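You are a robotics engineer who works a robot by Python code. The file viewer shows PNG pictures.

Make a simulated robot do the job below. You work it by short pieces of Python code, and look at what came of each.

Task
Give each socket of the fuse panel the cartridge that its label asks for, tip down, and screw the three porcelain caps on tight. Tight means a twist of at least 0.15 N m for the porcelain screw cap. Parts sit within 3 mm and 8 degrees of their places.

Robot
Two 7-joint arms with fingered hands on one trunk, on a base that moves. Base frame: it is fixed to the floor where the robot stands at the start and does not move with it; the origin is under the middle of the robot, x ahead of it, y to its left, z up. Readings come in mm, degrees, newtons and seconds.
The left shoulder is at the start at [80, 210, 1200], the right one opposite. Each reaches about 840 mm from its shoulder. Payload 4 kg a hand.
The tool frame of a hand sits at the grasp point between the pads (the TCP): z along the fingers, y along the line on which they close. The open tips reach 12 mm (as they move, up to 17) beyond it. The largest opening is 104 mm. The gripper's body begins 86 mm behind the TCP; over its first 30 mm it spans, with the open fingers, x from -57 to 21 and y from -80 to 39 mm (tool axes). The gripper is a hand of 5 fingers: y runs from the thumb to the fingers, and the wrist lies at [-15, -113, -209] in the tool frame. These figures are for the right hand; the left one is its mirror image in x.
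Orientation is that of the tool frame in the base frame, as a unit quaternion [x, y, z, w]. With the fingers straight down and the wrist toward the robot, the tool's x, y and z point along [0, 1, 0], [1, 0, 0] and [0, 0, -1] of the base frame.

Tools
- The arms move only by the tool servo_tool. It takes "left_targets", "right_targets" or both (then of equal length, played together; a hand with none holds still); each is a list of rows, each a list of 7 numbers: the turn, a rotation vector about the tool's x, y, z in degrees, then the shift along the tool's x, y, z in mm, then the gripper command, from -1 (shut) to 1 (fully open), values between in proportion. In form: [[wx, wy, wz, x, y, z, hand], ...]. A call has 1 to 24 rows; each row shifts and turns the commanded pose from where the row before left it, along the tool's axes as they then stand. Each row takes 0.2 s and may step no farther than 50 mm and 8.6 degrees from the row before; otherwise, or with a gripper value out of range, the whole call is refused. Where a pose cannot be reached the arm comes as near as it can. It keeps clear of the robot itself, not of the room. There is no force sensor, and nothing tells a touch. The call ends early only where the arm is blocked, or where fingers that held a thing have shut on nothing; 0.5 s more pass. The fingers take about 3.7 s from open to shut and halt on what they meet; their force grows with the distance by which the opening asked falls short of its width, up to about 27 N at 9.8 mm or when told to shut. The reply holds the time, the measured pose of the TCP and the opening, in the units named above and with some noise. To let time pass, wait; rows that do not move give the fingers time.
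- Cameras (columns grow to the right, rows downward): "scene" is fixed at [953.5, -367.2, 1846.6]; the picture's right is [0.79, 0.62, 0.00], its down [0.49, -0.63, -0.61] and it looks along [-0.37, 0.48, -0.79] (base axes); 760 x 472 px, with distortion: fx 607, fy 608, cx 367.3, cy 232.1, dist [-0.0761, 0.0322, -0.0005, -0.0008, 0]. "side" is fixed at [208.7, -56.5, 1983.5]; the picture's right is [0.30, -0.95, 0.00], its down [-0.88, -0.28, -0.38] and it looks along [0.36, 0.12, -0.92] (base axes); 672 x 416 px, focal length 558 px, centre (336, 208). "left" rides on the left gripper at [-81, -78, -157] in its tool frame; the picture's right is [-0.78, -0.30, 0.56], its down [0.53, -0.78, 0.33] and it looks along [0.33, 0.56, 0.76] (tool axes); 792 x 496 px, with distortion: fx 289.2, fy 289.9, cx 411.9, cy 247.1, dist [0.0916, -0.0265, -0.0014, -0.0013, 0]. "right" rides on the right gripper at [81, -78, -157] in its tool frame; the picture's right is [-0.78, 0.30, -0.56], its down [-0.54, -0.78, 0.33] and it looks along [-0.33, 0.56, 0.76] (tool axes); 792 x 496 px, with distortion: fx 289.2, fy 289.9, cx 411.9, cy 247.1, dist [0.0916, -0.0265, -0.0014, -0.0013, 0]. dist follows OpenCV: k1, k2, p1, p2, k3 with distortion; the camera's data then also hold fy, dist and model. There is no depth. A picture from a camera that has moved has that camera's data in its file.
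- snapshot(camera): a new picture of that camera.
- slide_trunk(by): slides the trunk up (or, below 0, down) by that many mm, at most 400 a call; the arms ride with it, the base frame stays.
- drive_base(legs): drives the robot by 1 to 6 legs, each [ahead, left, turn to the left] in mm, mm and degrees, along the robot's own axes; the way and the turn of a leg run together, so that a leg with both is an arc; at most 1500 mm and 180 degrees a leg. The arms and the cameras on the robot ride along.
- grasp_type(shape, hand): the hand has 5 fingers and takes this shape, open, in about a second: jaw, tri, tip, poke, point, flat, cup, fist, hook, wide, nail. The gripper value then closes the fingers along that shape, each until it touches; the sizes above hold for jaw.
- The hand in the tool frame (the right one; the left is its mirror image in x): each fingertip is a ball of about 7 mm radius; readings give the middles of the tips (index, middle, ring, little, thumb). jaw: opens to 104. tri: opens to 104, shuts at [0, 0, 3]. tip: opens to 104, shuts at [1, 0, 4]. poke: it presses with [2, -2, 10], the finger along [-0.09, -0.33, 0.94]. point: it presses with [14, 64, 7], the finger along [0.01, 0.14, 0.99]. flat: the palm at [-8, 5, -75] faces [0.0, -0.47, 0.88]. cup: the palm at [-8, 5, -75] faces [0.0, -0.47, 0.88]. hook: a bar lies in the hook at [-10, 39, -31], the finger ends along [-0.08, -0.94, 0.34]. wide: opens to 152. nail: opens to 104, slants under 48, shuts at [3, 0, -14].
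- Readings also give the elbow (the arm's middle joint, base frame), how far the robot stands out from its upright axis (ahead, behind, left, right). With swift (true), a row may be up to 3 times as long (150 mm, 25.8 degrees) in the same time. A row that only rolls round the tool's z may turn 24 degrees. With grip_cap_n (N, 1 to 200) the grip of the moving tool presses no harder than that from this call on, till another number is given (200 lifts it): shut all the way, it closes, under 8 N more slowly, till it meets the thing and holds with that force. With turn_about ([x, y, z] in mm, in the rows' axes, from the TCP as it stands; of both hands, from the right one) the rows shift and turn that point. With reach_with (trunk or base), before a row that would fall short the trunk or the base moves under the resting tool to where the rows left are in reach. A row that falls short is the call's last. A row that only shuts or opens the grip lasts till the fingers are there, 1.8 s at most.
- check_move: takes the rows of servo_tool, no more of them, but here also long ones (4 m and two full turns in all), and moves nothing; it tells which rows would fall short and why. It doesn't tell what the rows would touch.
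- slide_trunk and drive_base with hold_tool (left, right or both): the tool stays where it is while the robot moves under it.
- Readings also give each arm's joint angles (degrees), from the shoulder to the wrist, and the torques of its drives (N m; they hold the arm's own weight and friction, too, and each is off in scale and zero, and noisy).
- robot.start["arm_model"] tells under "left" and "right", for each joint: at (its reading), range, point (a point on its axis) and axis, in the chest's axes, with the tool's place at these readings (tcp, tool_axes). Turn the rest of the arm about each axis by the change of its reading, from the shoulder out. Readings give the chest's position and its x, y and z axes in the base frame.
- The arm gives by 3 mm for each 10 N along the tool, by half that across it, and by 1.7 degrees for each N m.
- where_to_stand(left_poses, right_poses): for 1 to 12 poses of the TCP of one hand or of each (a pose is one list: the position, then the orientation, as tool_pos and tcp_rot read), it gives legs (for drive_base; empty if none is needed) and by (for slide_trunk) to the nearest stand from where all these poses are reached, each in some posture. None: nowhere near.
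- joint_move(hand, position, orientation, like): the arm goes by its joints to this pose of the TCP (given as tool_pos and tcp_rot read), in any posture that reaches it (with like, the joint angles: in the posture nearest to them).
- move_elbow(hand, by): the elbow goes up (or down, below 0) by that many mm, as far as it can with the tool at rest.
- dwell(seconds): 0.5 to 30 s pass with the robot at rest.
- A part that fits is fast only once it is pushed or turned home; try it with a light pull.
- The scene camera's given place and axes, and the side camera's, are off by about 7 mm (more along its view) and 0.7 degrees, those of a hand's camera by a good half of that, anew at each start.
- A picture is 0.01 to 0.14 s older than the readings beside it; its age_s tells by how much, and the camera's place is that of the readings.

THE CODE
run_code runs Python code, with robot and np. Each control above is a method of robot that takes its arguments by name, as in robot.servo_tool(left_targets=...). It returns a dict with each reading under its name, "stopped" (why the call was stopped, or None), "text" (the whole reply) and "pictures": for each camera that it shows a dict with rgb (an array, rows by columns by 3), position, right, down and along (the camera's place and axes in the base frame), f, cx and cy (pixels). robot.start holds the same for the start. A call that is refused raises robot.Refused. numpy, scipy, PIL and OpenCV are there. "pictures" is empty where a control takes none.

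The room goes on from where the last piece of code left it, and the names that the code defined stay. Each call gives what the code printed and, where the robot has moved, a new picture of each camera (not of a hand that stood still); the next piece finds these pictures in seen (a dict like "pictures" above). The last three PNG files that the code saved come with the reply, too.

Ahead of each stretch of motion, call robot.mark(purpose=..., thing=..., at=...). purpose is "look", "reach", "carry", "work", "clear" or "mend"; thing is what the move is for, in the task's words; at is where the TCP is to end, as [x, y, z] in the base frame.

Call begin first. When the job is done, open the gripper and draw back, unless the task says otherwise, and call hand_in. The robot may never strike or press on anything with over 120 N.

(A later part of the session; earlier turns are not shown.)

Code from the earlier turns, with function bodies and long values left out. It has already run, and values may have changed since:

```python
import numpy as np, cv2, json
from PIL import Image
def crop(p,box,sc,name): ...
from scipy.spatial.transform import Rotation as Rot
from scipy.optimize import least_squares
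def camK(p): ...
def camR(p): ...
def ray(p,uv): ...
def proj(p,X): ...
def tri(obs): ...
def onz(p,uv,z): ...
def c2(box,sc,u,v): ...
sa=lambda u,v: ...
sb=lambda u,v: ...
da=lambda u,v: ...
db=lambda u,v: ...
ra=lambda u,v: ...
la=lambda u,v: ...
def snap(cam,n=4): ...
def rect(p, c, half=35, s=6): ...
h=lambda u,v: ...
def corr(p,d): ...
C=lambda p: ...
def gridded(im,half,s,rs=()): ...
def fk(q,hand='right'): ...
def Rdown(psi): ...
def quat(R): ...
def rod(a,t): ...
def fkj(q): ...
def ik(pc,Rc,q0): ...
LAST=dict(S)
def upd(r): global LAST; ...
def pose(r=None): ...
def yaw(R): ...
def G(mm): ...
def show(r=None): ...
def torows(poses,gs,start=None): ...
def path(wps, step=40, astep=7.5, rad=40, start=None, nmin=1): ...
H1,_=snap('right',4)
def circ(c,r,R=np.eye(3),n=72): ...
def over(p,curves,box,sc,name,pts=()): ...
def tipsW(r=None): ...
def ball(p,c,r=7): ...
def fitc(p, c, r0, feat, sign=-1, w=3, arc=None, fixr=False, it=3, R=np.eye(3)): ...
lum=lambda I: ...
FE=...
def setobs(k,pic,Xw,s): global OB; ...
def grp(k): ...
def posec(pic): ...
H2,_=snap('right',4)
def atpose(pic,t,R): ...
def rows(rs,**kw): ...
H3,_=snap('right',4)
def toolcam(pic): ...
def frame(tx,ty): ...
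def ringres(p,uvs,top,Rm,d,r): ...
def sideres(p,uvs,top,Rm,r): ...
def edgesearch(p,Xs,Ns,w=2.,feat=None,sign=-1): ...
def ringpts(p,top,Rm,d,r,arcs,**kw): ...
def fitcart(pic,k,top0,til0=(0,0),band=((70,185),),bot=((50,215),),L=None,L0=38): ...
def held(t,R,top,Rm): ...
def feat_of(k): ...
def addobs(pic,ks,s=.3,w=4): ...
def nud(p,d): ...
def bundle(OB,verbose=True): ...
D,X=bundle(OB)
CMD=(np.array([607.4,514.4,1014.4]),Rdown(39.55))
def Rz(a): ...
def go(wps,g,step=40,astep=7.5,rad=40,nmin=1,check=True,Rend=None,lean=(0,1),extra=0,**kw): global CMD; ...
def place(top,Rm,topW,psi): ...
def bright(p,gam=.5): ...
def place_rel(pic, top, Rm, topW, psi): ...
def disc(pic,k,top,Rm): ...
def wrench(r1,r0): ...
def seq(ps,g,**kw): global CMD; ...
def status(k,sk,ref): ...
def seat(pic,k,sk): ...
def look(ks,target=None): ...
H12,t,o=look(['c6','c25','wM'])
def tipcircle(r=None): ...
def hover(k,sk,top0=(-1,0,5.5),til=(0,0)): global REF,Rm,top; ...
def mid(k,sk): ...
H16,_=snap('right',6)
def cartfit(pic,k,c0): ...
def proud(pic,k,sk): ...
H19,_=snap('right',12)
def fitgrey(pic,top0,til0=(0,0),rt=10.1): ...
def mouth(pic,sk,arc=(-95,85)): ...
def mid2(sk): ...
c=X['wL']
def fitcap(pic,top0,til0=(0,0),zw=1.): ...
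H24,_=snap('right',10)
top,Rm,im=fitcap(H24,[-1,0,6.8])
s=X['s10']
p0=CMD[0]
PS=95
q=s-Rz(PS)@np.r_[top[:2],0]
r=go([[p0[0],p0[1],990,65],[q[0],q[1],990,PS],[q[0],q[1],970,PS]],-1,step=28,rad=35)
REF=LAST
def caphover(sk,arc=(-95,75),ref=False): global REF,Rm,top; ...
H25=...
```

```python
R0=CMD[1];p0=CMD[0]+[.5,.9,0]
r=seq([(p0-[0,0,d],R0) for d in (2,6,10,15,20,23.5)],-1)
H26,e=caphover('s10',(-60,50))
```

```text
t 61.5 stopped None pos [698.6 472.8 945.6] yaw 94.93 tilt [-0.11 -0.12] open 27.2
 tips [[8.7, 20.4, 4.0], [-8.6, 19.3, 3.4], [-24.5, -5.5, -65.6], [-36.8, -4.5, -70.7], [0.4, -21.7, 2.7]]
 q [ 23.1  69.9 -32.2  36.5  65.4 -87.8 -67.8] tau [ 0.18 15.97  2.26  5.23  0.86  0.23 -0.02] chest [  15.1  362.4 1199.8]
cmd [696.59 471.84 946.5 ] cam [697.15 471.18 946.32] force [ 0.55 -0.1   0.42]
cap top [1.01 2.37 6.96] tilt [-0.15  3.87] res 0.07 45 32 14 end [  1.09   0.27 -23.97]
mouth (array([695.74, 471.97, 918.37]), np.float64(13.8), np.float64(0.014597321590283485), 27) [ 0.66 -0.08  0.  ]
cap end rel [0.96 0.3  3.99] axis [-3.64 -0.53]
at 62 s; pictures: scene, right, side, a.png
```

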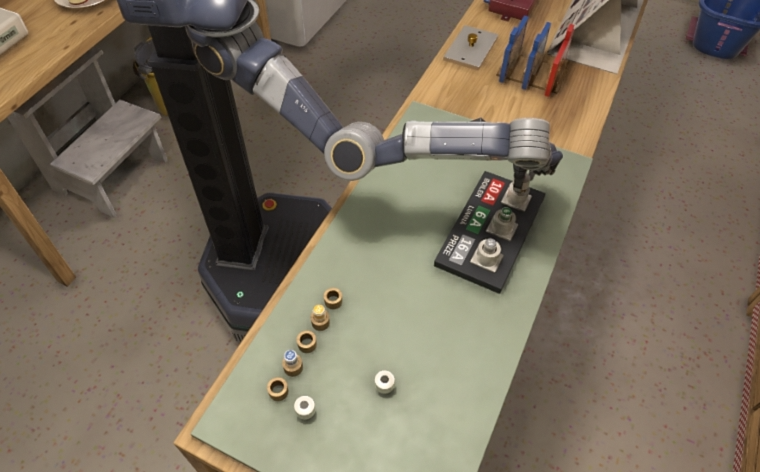

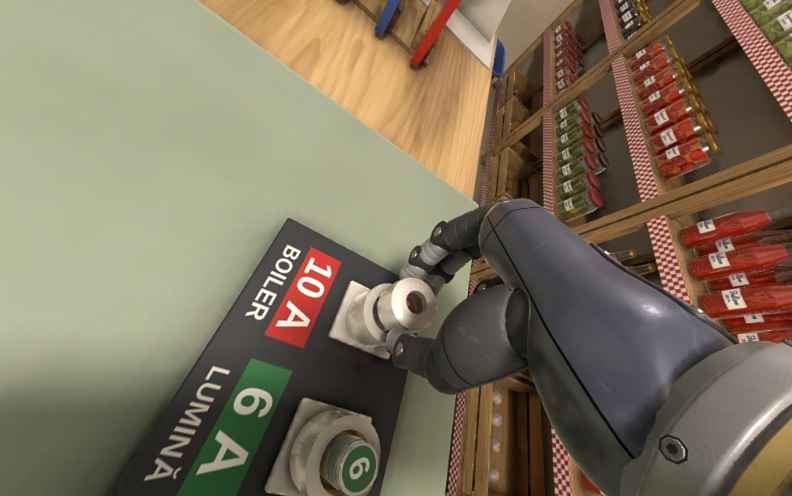

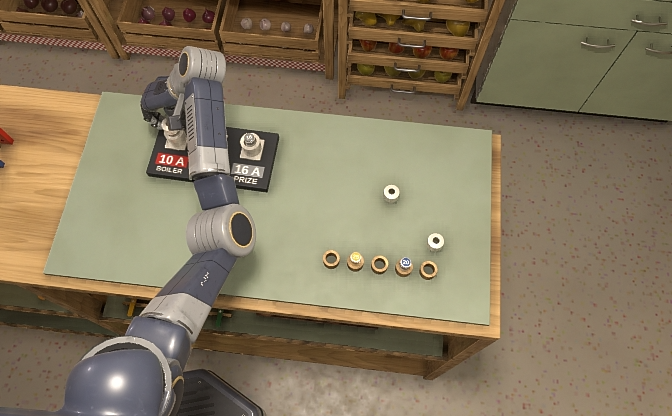

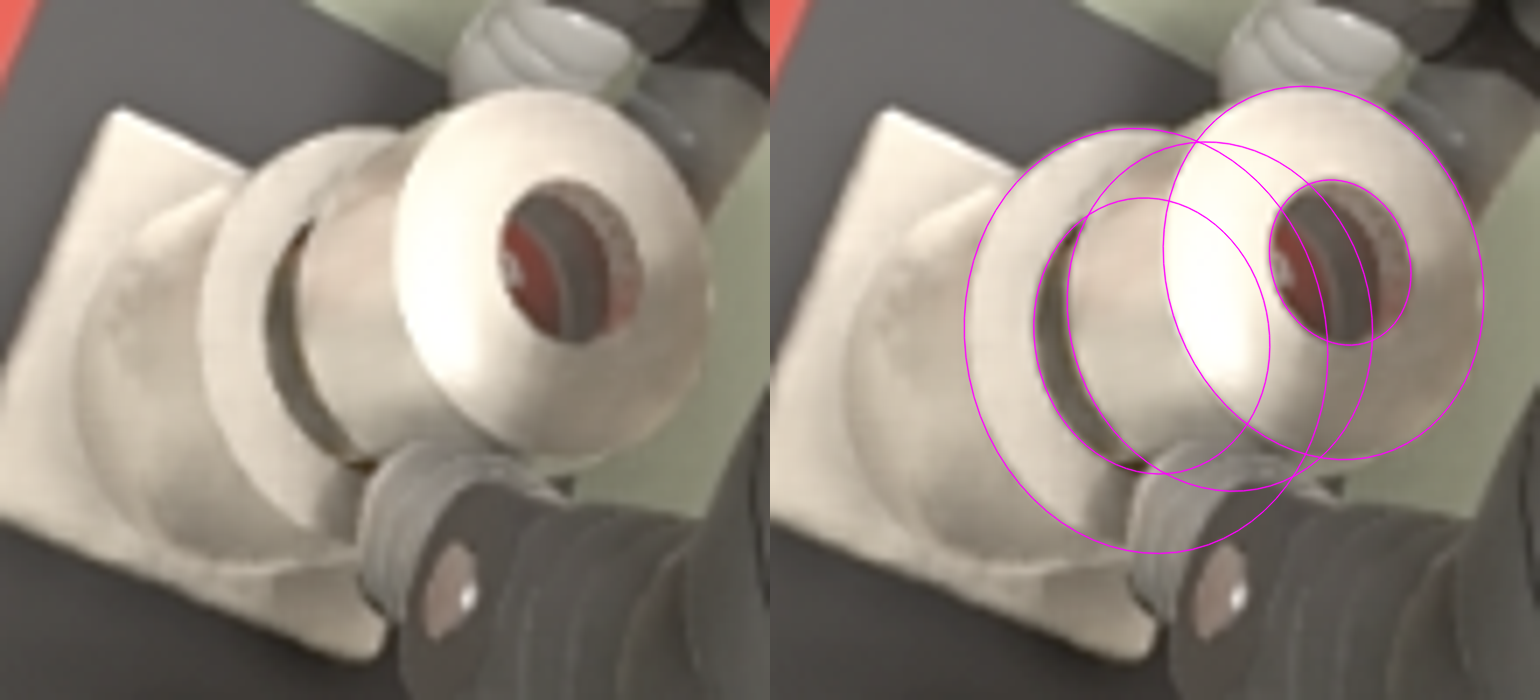

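```python
R0=frame(3,.3)@CMD[1];p0=CMD[0]+[.35,0,0]
r=seq([(p0-[0,0,d],R0) for d in (.5,2,4,6,8,10)],-1)
H27,e=caphover('s10',(-50,40))
print(fitc(bright(C(H27),.7),X['s10'],21.2,lum,-1,w=2,arc=[(170,290)],fixr=True))
```

```text
t 63.1 stopped None pos [697.8 471.3 941. ] yaw 94.92 tilt [-2.87  0.11] open 27.2
 tips [[8.0, 21.0, 4.2], [-8.6, 19.3, 3.4], [-24.5, -5.5, -65.6], [-36.8, -4.5, -70.7], [0.1, -20.6, 3.9]]
 q [ 21.6  71.9 -31.5  30.1  66.4 -88.2 -69.8] tau [-0.01 12.23  0.37  2.48 -0.14 -0.03 -0.16] chest [  14.1  362.9 1200.5]
cmd [696.94 471.84 936.5 ] cam [698.63 470.22 940.41] force [0.95 0.05 9.36]
cap top [1.51 2.14 7.59] tilt [0.33 3.3 ] res 0.08 45 32 14 end [  1.33   0.35 -23.36]
mouth (array([695.88, 470.36, 918.37]), np.float64(13.8), np.float64(0.04987266924349676), 23) [ 0.8  -1.69  0.  ]
cap end rel [ 1.12  1.27 -1.25] axis [-0.45 -0.23]
(array([696.26, 470.68, 918.37]), np.float64(21.2), np.float64(0.09872898714247924), 27)
at 63 s; pictures: scene, right, side, a.png
```

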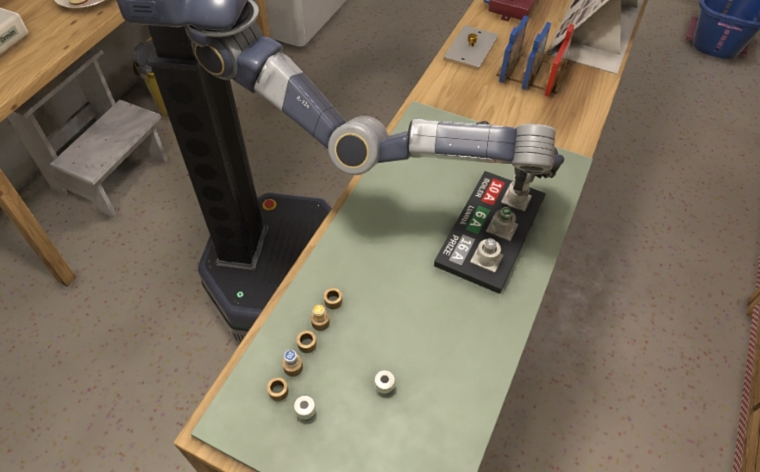

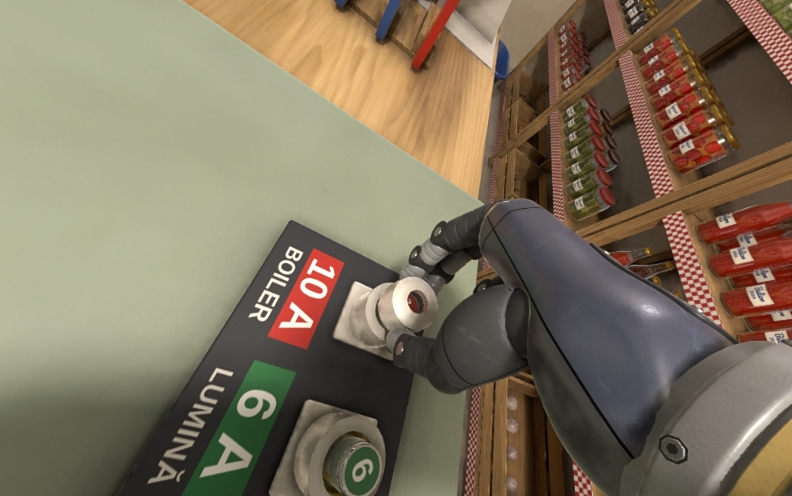

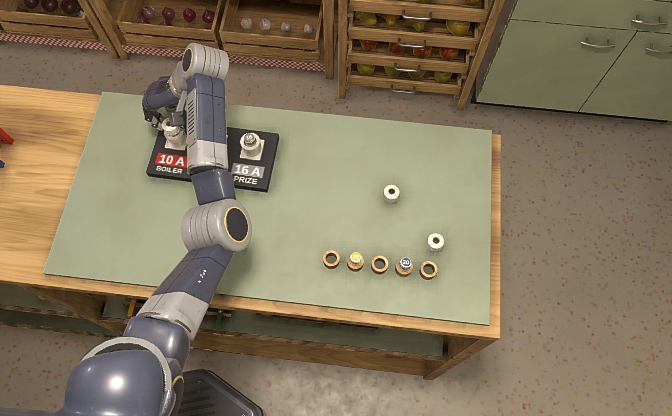

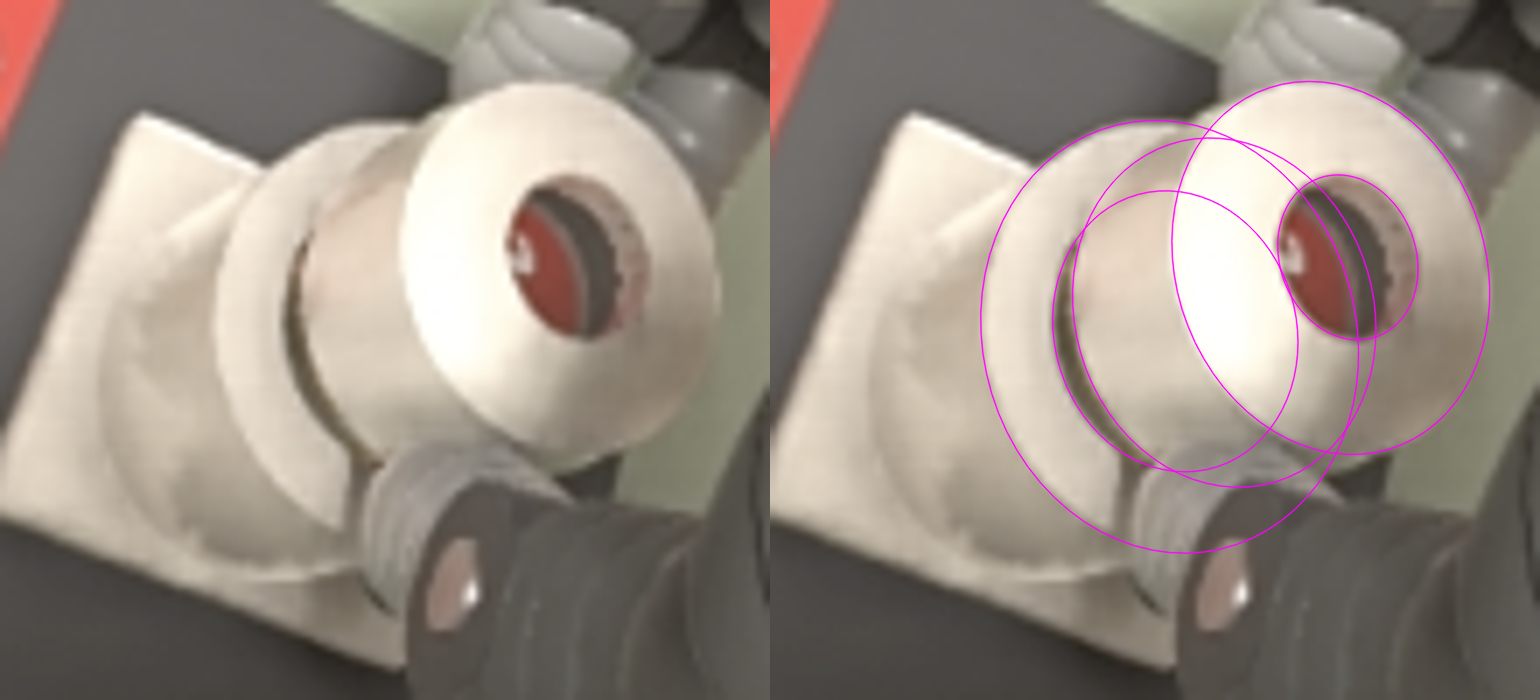

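```python
Es=[]
for pic,k in ((H19,'wL'),(H16,'wL'),(H3,'wM'),(H2,'wM'),(H12,'wM'),(H1,'wM')):
    p=C(pic);c=fitc(p,X[k],7.1,lum,1,w=4)[0];vd=np.degrees(np.arctan2(*(p['position']-c)[1::-1]))
    hw=25 if pic is H16 else 40
    E=ringpts(p,c,np.eye(3),30.5,12.9,[(vd-hw,vd+hw+1)],w=2,feat=lambda I:(I[...,0]-I[...,2])/(I.mean(2)+10)*100)
    Es.append((p,E,c));print(k,len(E),[least_squares(lambda x:ringres(p,E,c,np.eye(3),x[0],r_),[30]).x[0].round(2) for r_ in (12.5,13,13.4)])
s_=least_squares(lambda x:np.concatenate([ringres(p,E,c,np.eye(3),x[0],x[1]) for p,E,c in Es]),[30,13],loss='soft_l1',f_scale=.2);print(s_.x)
sc,_=snap('scene',12);sd,_=snap('side',12)
ims=[]
for pic in (sc,sd):
    p=bright(C(pic),.6);s=X['s10'];u,v=proj(p,s)[0].astype(int)
    cs=[circ(s,21.2),circ(s+[0,0,8],16.8),circ(s+[0,0,28],16.8)]
    ims.append(np.hstack([over(p,c_,(u-24,v-26,u+24,v+14),14,None) for c_ in ([],cs)]))
Image.fromarray(np.vstack(ims)).save('a.png')
for pic in (H25,H26,H27):
    p=C(pic);print(fitc(p,X['s6']+[0,0,18],8.85,FE['c6'],w=3))
```

```text
wL 11 [np.float64(30.82), np.float64(30.15), np.float64(29.62)]
wL 7 [np.float64(30.51), np.float64(29.78), np.float64(29.19)]
wM 11 [np.float64(30.93), np.float64(30.43), np.float64(30.03)]
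wM 11 [np.float64(31.07), np.float64(30.55), np.float64(30.15)]
wM 11 [np.float64(31.48), np.float64(30.98), np.float64(30.59)]
wM 11 [np.float64(31.06), np.float64(30.45), np.float64(29.97)]
[31.72 11.89]
(array([708.5 , 387.09, 936.37]), np.float64(8.842678786224482), np.float64(0.008806919928876056), 72)
(array([709.17, 388.35, 936.37]), np.float64(8.880791802096304), np.float64(0.004374379278656804), 72)
(array([708.96, 387.37, 936.37]), np.float64(8.797215064358696), np.float64(0.005211535499855202), 72)
at 63 s; pictures: a.png
```

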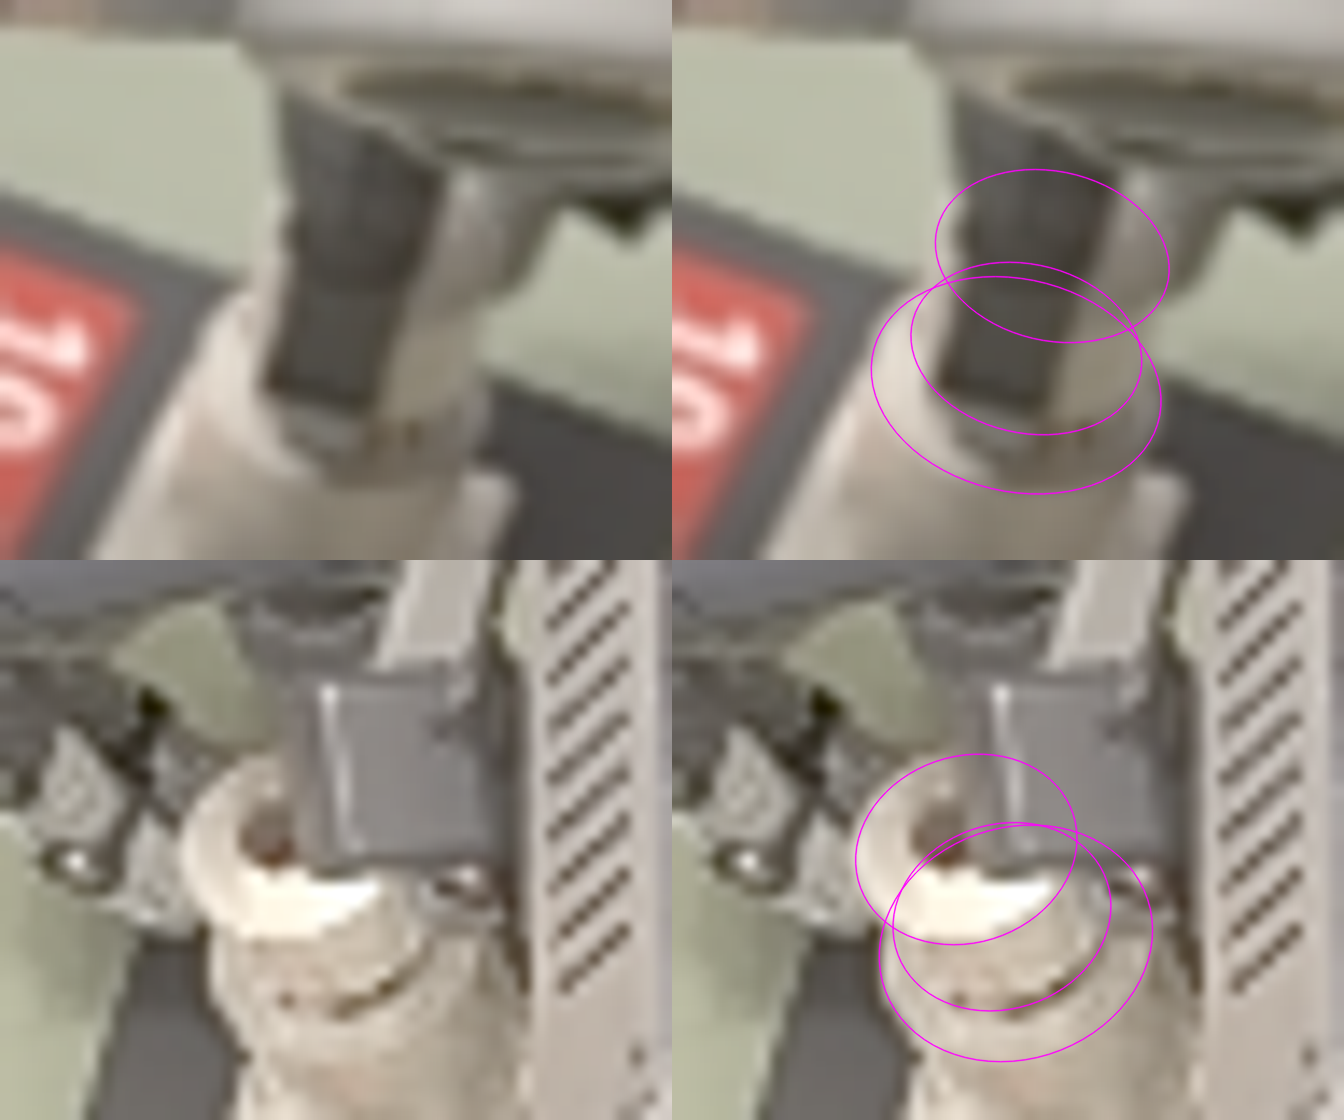

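```python
R0=CMD[1];p0=CMD[0];d=np.array([-.9,-.9,0])
r=seq([(p0+d*.3+[0,0,4.5],R0),(p0+d+[0,0,5.5],R0),(p0+d+[0,0,4],R0),(p0+d+[0,0,2],R0),(p0+d+[0,0,.5],R0)],-1)
H28,e=caphover('s10',(-50,40))
print(fitc(bright(C(H28),.7),X['s10'],21.2,lum,-1,w=2,arc=[(170,290)],fixr=True))
```

```text
t 64.1 stopped None pos [698.1 471.4 942.1] yaw 94.92 tilt [-2.76  0.11] open 27.4
 tips [[8.0, 21.0, 4.2], [-8.6, 19.3, 3.4], [-24.5, -5.5, -65.6], [-36.8, -4.5, -70.7], [-0.5, -20.9, 2.6]]
 q [ 22.   71.4 -31.4  31.4  66.2 -88.4 -69.2] tau [-0.51 11.91  0.62  3.91  0.02 -0.79  0.05] chest [  15.3  363.9 1200.4]
cmd [696.04 470.94 937.  ] cam [695.38 470.46 941.5 ] force [3.94 1.65 6.56]
cap top [1.58 1.29 7.51] tilt [0.61 3.08] res 0.07 44 35 14 end [  1.25  -0.37 -23.44]
mouth (array([693.71, 471.2 , 918.37]), np.float64(13.8), np.float64(0.01932677242516867), 23) [-1.37 -0.84  0.  ]
cap end rel [ 0.75  0.64 -0.28] axis [-0.21  0.11]
(array([694.15, 471.46, 918.37]), np.float64(21.2), np.float64(0.018283902426142973), 27)
at 64 s; pictures: scene, side, a.png
```

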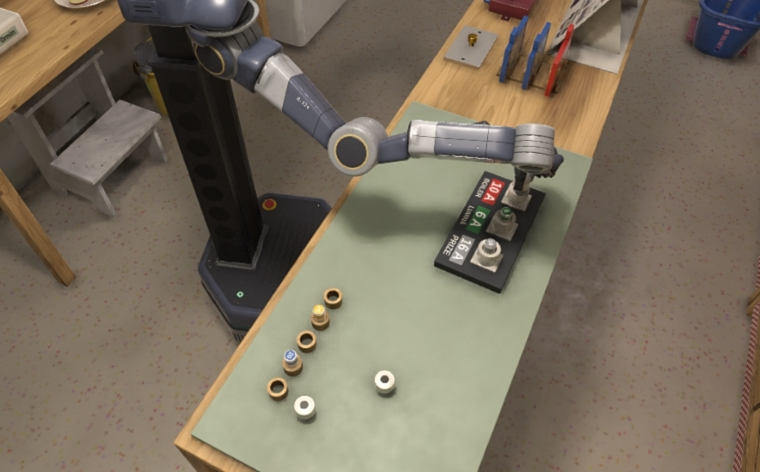

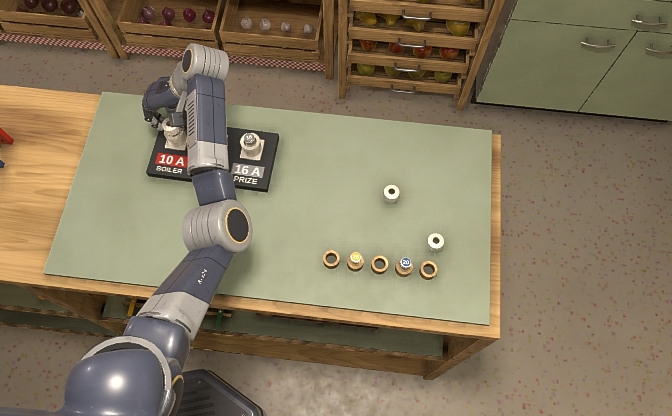

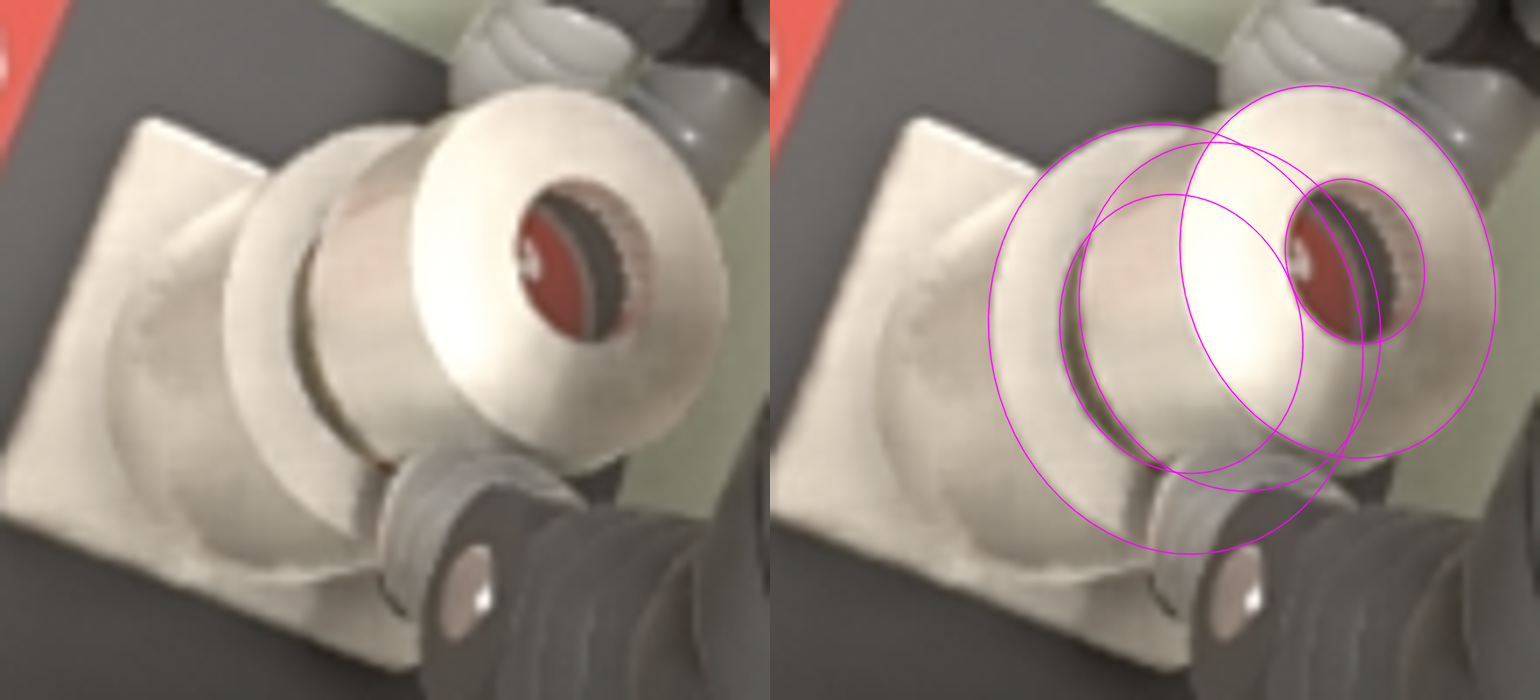

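```python
def arc(axis,dang,dz=0,astep=12,start=None,off=None,nmin=2):
    p,R=start or CMD; ax=np.r_[axis[:2],0]
    n=nmin
    while True:
        v=np.minimum(1,np.minimum(np.arange(n)+.8,np.arange(n)[::-1]+.8)/2.2)
        if v.sum()*astep>=abs(dang): break
        n+=1
    f=np.cumsum(v)/v.sum()
    return [(ax+Rz(dang*a)@(p-ax)+[0,0,dz*a],Rz(dang*a)@R) for a in f]
def chk(ps,g=-1):
    c=robot.check_move(right_targets=torows(ps,[g]*len(ps),start=CMD));t_=c['text'].split('right fingertips')[0].strip();print(len(ps),t_[:500]);return t_.startswith('every row is in reach')
AX=np.array([695.4,472.3])
st=(np.array([696.8,471.3,939.3]),CMD[1])
chk(arc(AX,-140,-2,8,start=st))
ps=arc(AX,-70,-1,8,start=st)
robot.mark(purpose='work',thing='porcelain cap',at=ps[-1][0].tolist())
if chk(ps):
    r=seq(ps,-1);H29,e=caphover('s10',(-50,40))
```

```text
20 every row is in reach
11 every row is in reach
t 66.8 stopped None pos [695.5 470.5 941.3] yaw 24.91 tilt [-1.3   2.86] open 28.0
 tips [[9.3, 19.9, 4.1], [-9.0, 18.3, 2.8], [-24.5, -5.5, -65.6], [-36.8, -4.5, -70.7], [-1.3, -22.0, 2.8]]
 q [ 26.8  53.5 -38.6  72.6  25.3 -78.7  17.6] tau [-0.36 11.38  2.07  4.69  0.03  0.64 -0.03] chest [  15.4  363.3 1198.5]
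cmd [694.94 470.64 938.3 ] cam [695.03 469.57 940.9 ] force [-4.65 -0.93  4.69]
cap top [0.49 1.81 7.95] tilt [-0.14  3.2 ] res 0.12 45 33 14 end [  0.56   0.08 -23.  ]
mouth (array([694.27, 471.47, 918.37]), np.float64(13.8), np.float64(0.09324708969127204), 17) [-0.81 -0.58  0.  ]
cap end rel [ 0.74 -0.44 -0.43] axis [-0.26 -0.01]
at 67 s; pictures: scene, right, side, a.png
```

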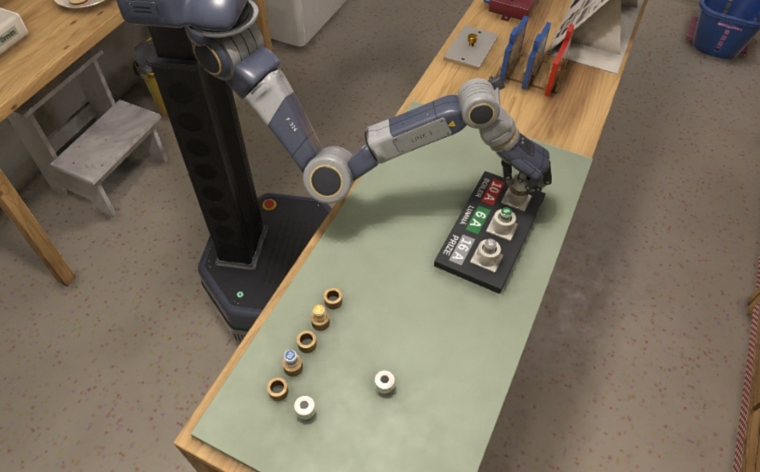

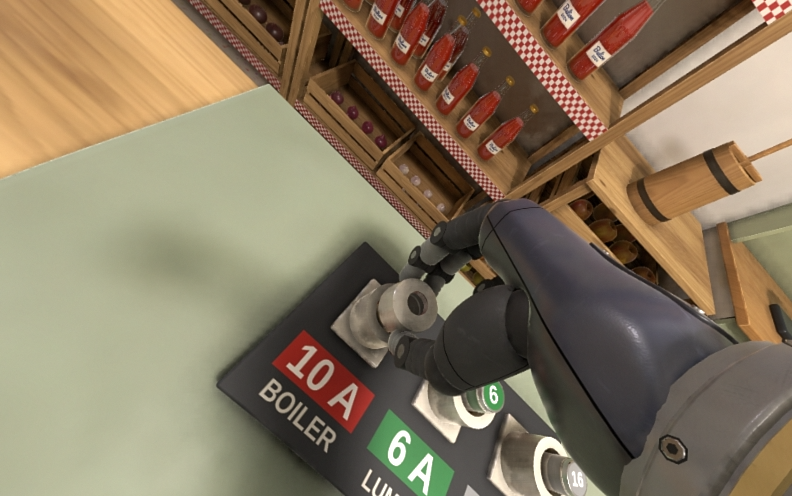

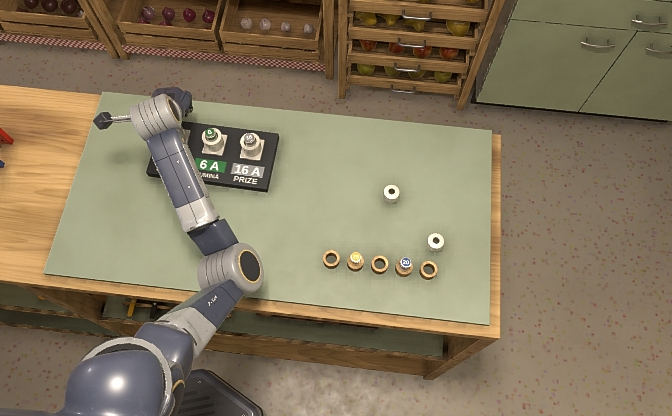

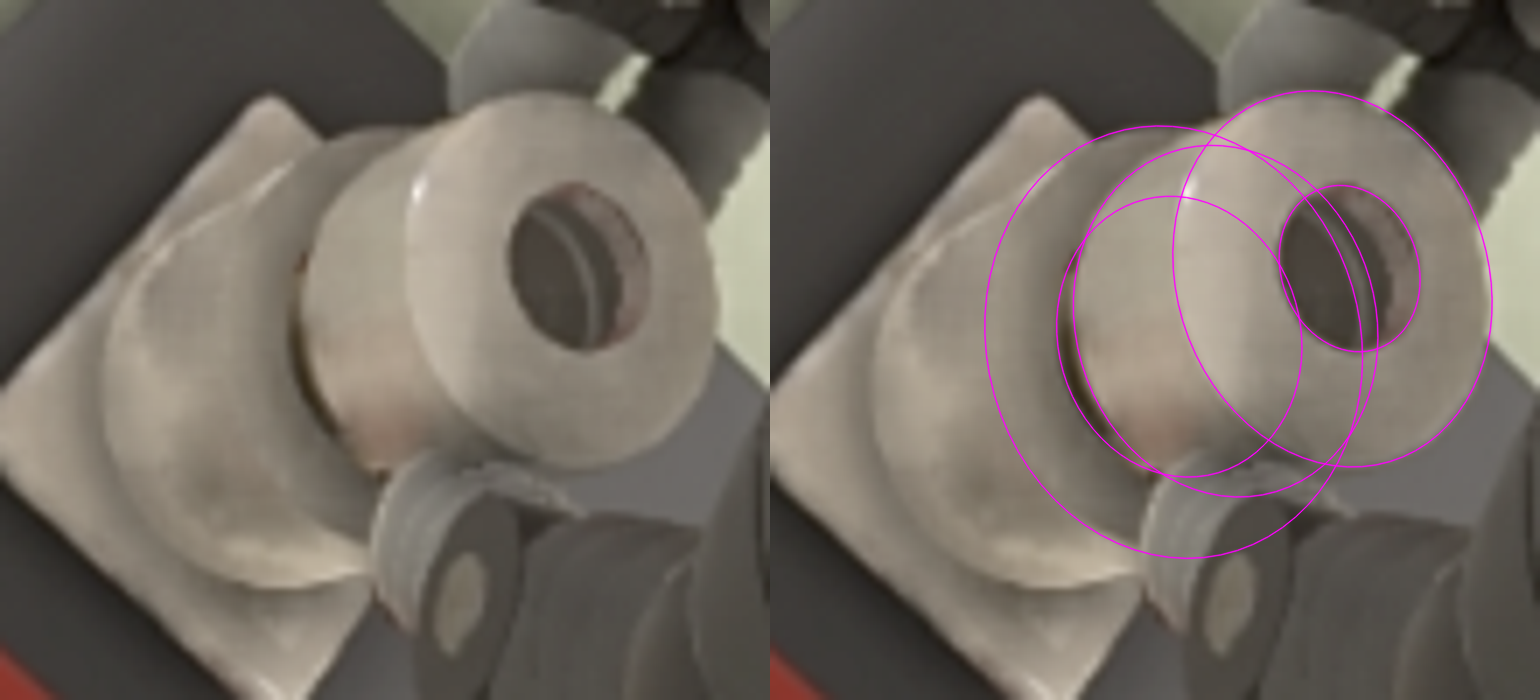

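```python
def caph(pic,sk,h0=28,verbose=True):
    p=bright(C(pic),.7);vd=np.degrees(np.arctan2(*(p['position']-X[sk])[1::-1]))
    c=X[sk]+[0,0,h0];c=fitc(p,c,7.35,lum,1,w=4)[0]
    for w in (2.5,1.5):
        E1=ringpts(p,c,np.eye(3),0,7.35,[(0,360)],w=w,feat=lum,sign=1);E2=ringpts(p,c,np.eye(3),2,16.7,[(vd+100,vd+375)],w=w,feat=lum)
        c=np.r_[least_squares(lambda x:np.r_[ringres(p,E1,np.r_[x,c[2]],np.eye(3),0,7.35),ringres(p,E2,np.r_[x,c[2]],np.eye(3),2,16.7)],c[:2],loss='cauchy',f_scale=.2).x,c[2]]
    so=X[sk].copy()
    for w in (3.5,1.5):
        E=ringpts(p,so,np.eye(3),0,21.2,[(vd-115,vd+55)],w=w)
        s=least_squares(lambda x:ringres(p,E,np.r_[x,so[2]],np.eye(3),0,21.2),so[:2],loss='cauchy',f_scale=.2);so=np.r_[s.x,so[2]]
    o_,v=ray(p,proj(p,c)[0]);l=(so-o_)[:2]@v[:2]/(v[:2]@v[:2]);out=o_+l*v-so
    l=(X[sk]-o_)[:2]@v[:2]/(v[:2]@v[:2]);ab=o_+l*v-X[sk]
    t,R=posec(pic)
    if verbose: print('cap top over rim',out,'abs',ab,'rim off',(so-X[sk])[:2],len(E),'axis in hand',(Rz(-yaw(R))@(so-t))[:2])
    return out
for pic in (H27,H28,H29): caph(pic,'s10',31)
ps=arc(AX,-75,-1,9)
robot.mark(purpose='work',thing='porcelain cap',at=ps[-1][0].tolist())
if chk(ps):
    r=seq(ps,-1);H30,e=caphover('s10',(-50,40));caph(H30,'s10',31)
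```

```text
cap top over rim [-0.11  0.09 31.21] abs [ 1.33 -1.08 30.69] rim off [ 1.21 -1.45] 22 axis in hand [0.57 2.3 ]
cap top over rim [-0.07  0.05 31.39] abs [-0.35  0.29 29.89] rim off [-0.96 -0.58] 22 axis in hand [1.1  1.18]
cap top over rim [ 0.04  0.11 30.28] abs [-0.35 -0.98 30.81] rim off [-0.04 -1.21] 21 axis in hand [0.54 1.14]
10 every row is in reach
t 69.2 stopped None pos [692.2 470.7 940.7] yaw -50.13 tilt [2.31 1.69] open 28.0
 tips [[9.3, 19.9, 4.1], [-9.0, 19.2, 3.3], [-24.5, -5.5, -65.6], [-36.8, -4.5, -70.7], [-0.3, -21.7, 2.0]]
 q [   3.7   63.7  -33.8   48.7   -7.6 -106.3   90.4] tau [-0.96 13.16  0.84  4.2  -0.01  0.19 -0.03] chest [  15.1  363.6 1199. ]
cmd [693.68 472.32 937.3 ] cam [693.   470.13 940.51] force [-1.68  2.66  1.33]
cap top [0.77 1.42 8.06] tilt [0.33 2.69] res 0.08 45 33 14 end [  0.59  -0.04 -22.9 ]
mouth (array([694.58, 470.8 , 918.37]), np.float64(13.8), np.float64(0.051820863266156536), 15) [-0.5  -1.24  0.  ]
cap end rel [-0.32 -0.56 -0.73] axis [-0.02 -0.  ]
cap top over rim [-0.04  0.   30.19] abs [-0.67  0.06 32.92] rim off [-0.79 -1.86] 22 axis in hand [0.79 1.02]
at 69 s; pictures: scene, right, side, a.png
```

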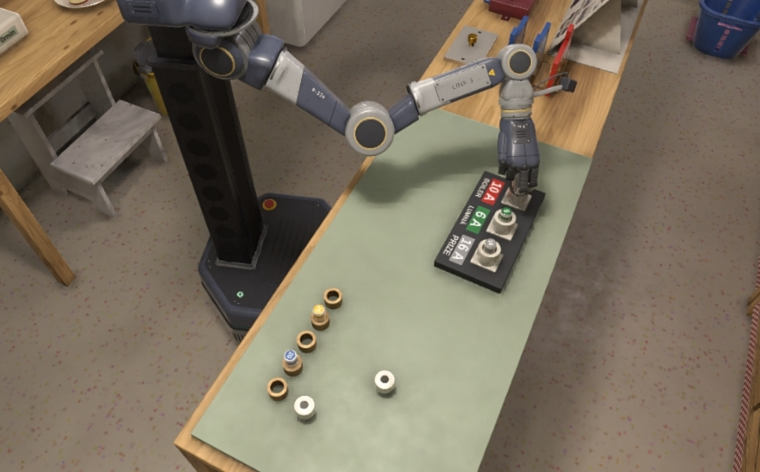

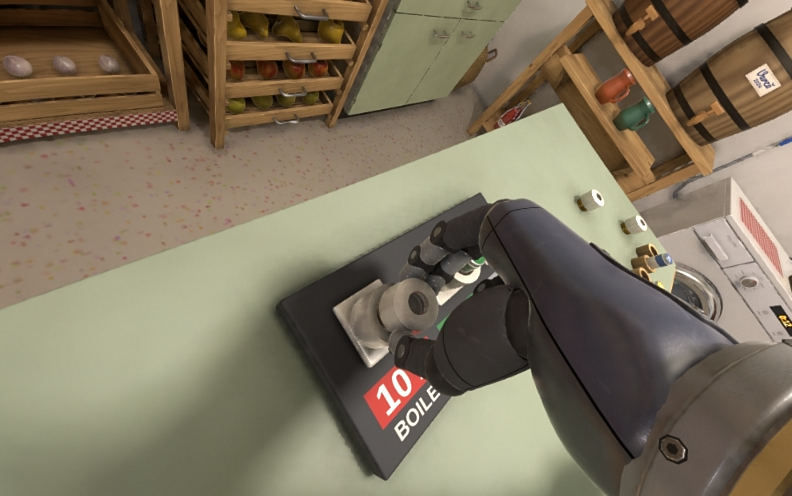

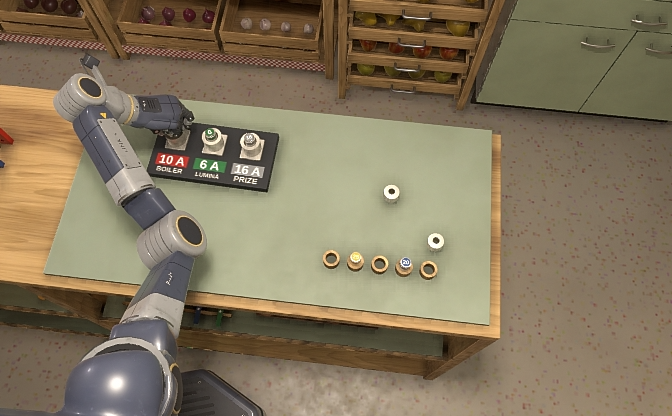

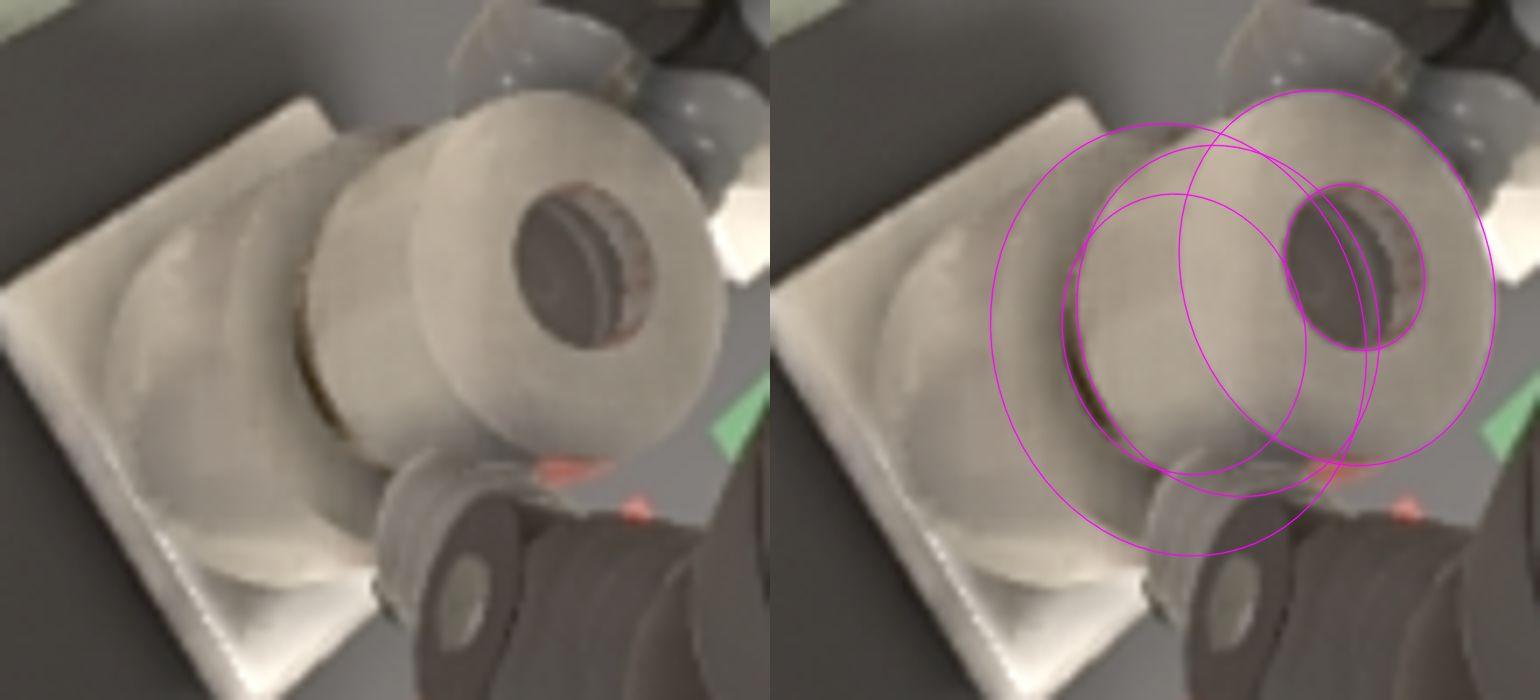

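```python
OFF=np.array([.9,.9,0])
def onaxis(ax,psi,z): return (np.r_[ax[:2],z]-Rz(psi)@OFF,Rdown(psi))
def windback(ax,psi,z,op=46,lift=0):
    p,R=CMD;p=p+[0,0,lift]
    robot.mark(purpose='reach',thing='porcelain cap',at=onaxis(ax,psi,z)[0].tolist())
    ps=arc(ax,psi-yaw(R),0,15,start=(p,R));pe,Re=onaxis(ax,psi,z)
    n=len(ps);dp=pe-ps[-1][0];dR=Rot.from_matrix(ps[-1][1].T@Re).as_rotvec()
    ps=[(a+dp*(i+1)/n,b@Rot.from_rotvec(dR*(i+1)/n).as_matrix()) for i,(a,b) in enumerate(ps)]
    return ([(p,R)] if lift else [])+[(p,R)]+ps
ps=windback(AX,100,941.5,lift=3)
print(len(ps),np.array(torows(ps,[0]*len(ps),start=CMD))[5])
if chk(ps):
    try: r=seq(ps,G(46))
    except robot.Refused as ex: print('refused',ex)
```

```text
14 [  0.54  -0.26 -14.46  -0.23   0.32  -0.11   0.  ]
14 every row is in reach
t 72.6 stopped None pos [696.3 469.7 942.2] yaw 99.87 tilt [-0.12  0.1 ] open 46.3
 tips [[8.5, 29.5, 4.8], [-9.2, 31.3, 3.6], [-25.5, -7.5, -55.3], [-36.7, -7.8, -62.6], [0.7, -30.9, 2.9]]
 q [ 22.1  71.9 -32.9  31.7  67.5 -89.2 -74.1] tau [ 0.22 15.88  2.38  5.18  0.77  0.24  0.07] chest [  14.5  363.1 1199. ]
at 73 s; pictures: scene, right, side
```

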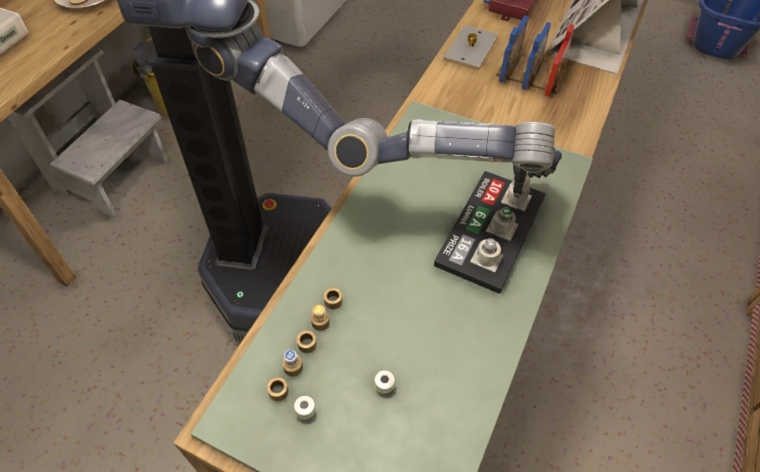

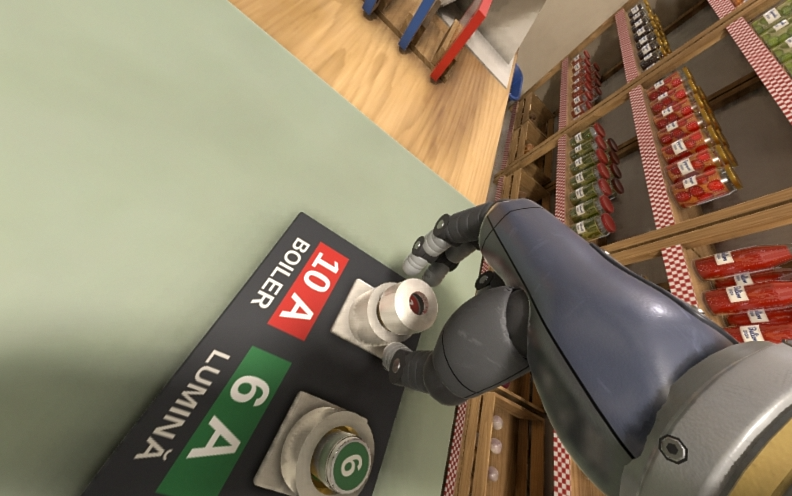

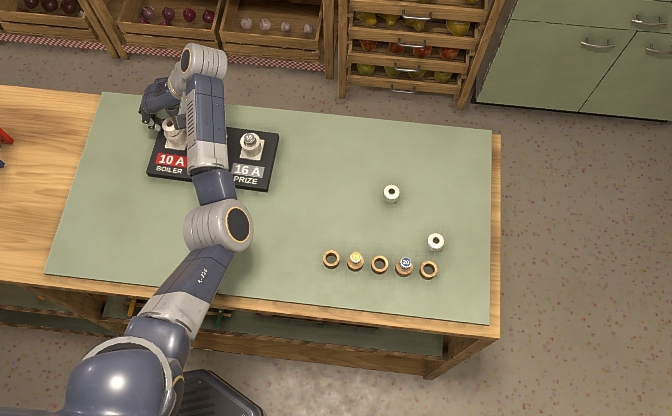

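```python
H31,_=snap('right',10);caph(H31,'s10',30)
ps=arc(AX,-110,-1.5,12)
robot.mark(purpose='work',thing='porcelain cap',at=ps[-1][0].tolist())
r=seq([CMD],-1,grip_cap_n=12)
r=seq(ps,-1)
H32,_=snap('right',10);caph(H32,'s10',29)
Image.fromarray(np.hstack([over(bright(p,.7),[],(335,255,455,375),6,None) for p in (H31,H32)])).save('a.png')
```

```text
cap top over rim [-0.09  0.07 30.48] abs [-0.23  0.18 32.84] rim off [0.94 1.52] 22 axis in hand [1.75 0.  ]
t 74.3 stopped None pos [696.8 472.  941. ] yaw 99.76 tilt [-0.24  0.09] open 27.7
 tips [[9.1, 19.9, 3.7], [-9.5, 19.9, 4.6], [-25.8, -7.3, -61.1], [-35.6, -7.6, -65.9], [-0.8, -23.4, 3.0]]
 q [ 22.1  71.8 -32.9  31.7  67.5 -89.1 -74. ] tau [ 1.14 16.64  1.83  4.7   0.42 -0.09 -0.11] chest [  14.5  363.6 1199. ]
t 77.2 stopped None pos [694.4 470.  940.3] yaw -9.98 tilt [ 0.16 -0.01] open 27.1
 tips [[9.1, 19.9, 3.7], [-9.2, 19.8, 2.1], [-24.7, -4.0, -66.0], [-37.7, -5.1, -71.1], [-0.8, -22.3, 3.2]]
 q [ 16.4  56.1 -39.8  68.2   3.  -92.6  54.8] tau [ 0.51 13.73  2.48  4.7  -0.51  0.3  -0.11] chest [  16.3  364.1 1199.5]
cap top over rim [ 0.07  0.05 29.18] abs [-1.26 -0.79 30.98] rim off [-0.61 -1.99] 22 axis in hand [ 0.78 -0.12]
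at 77 s; pictures: scene, right, side, a.png
```

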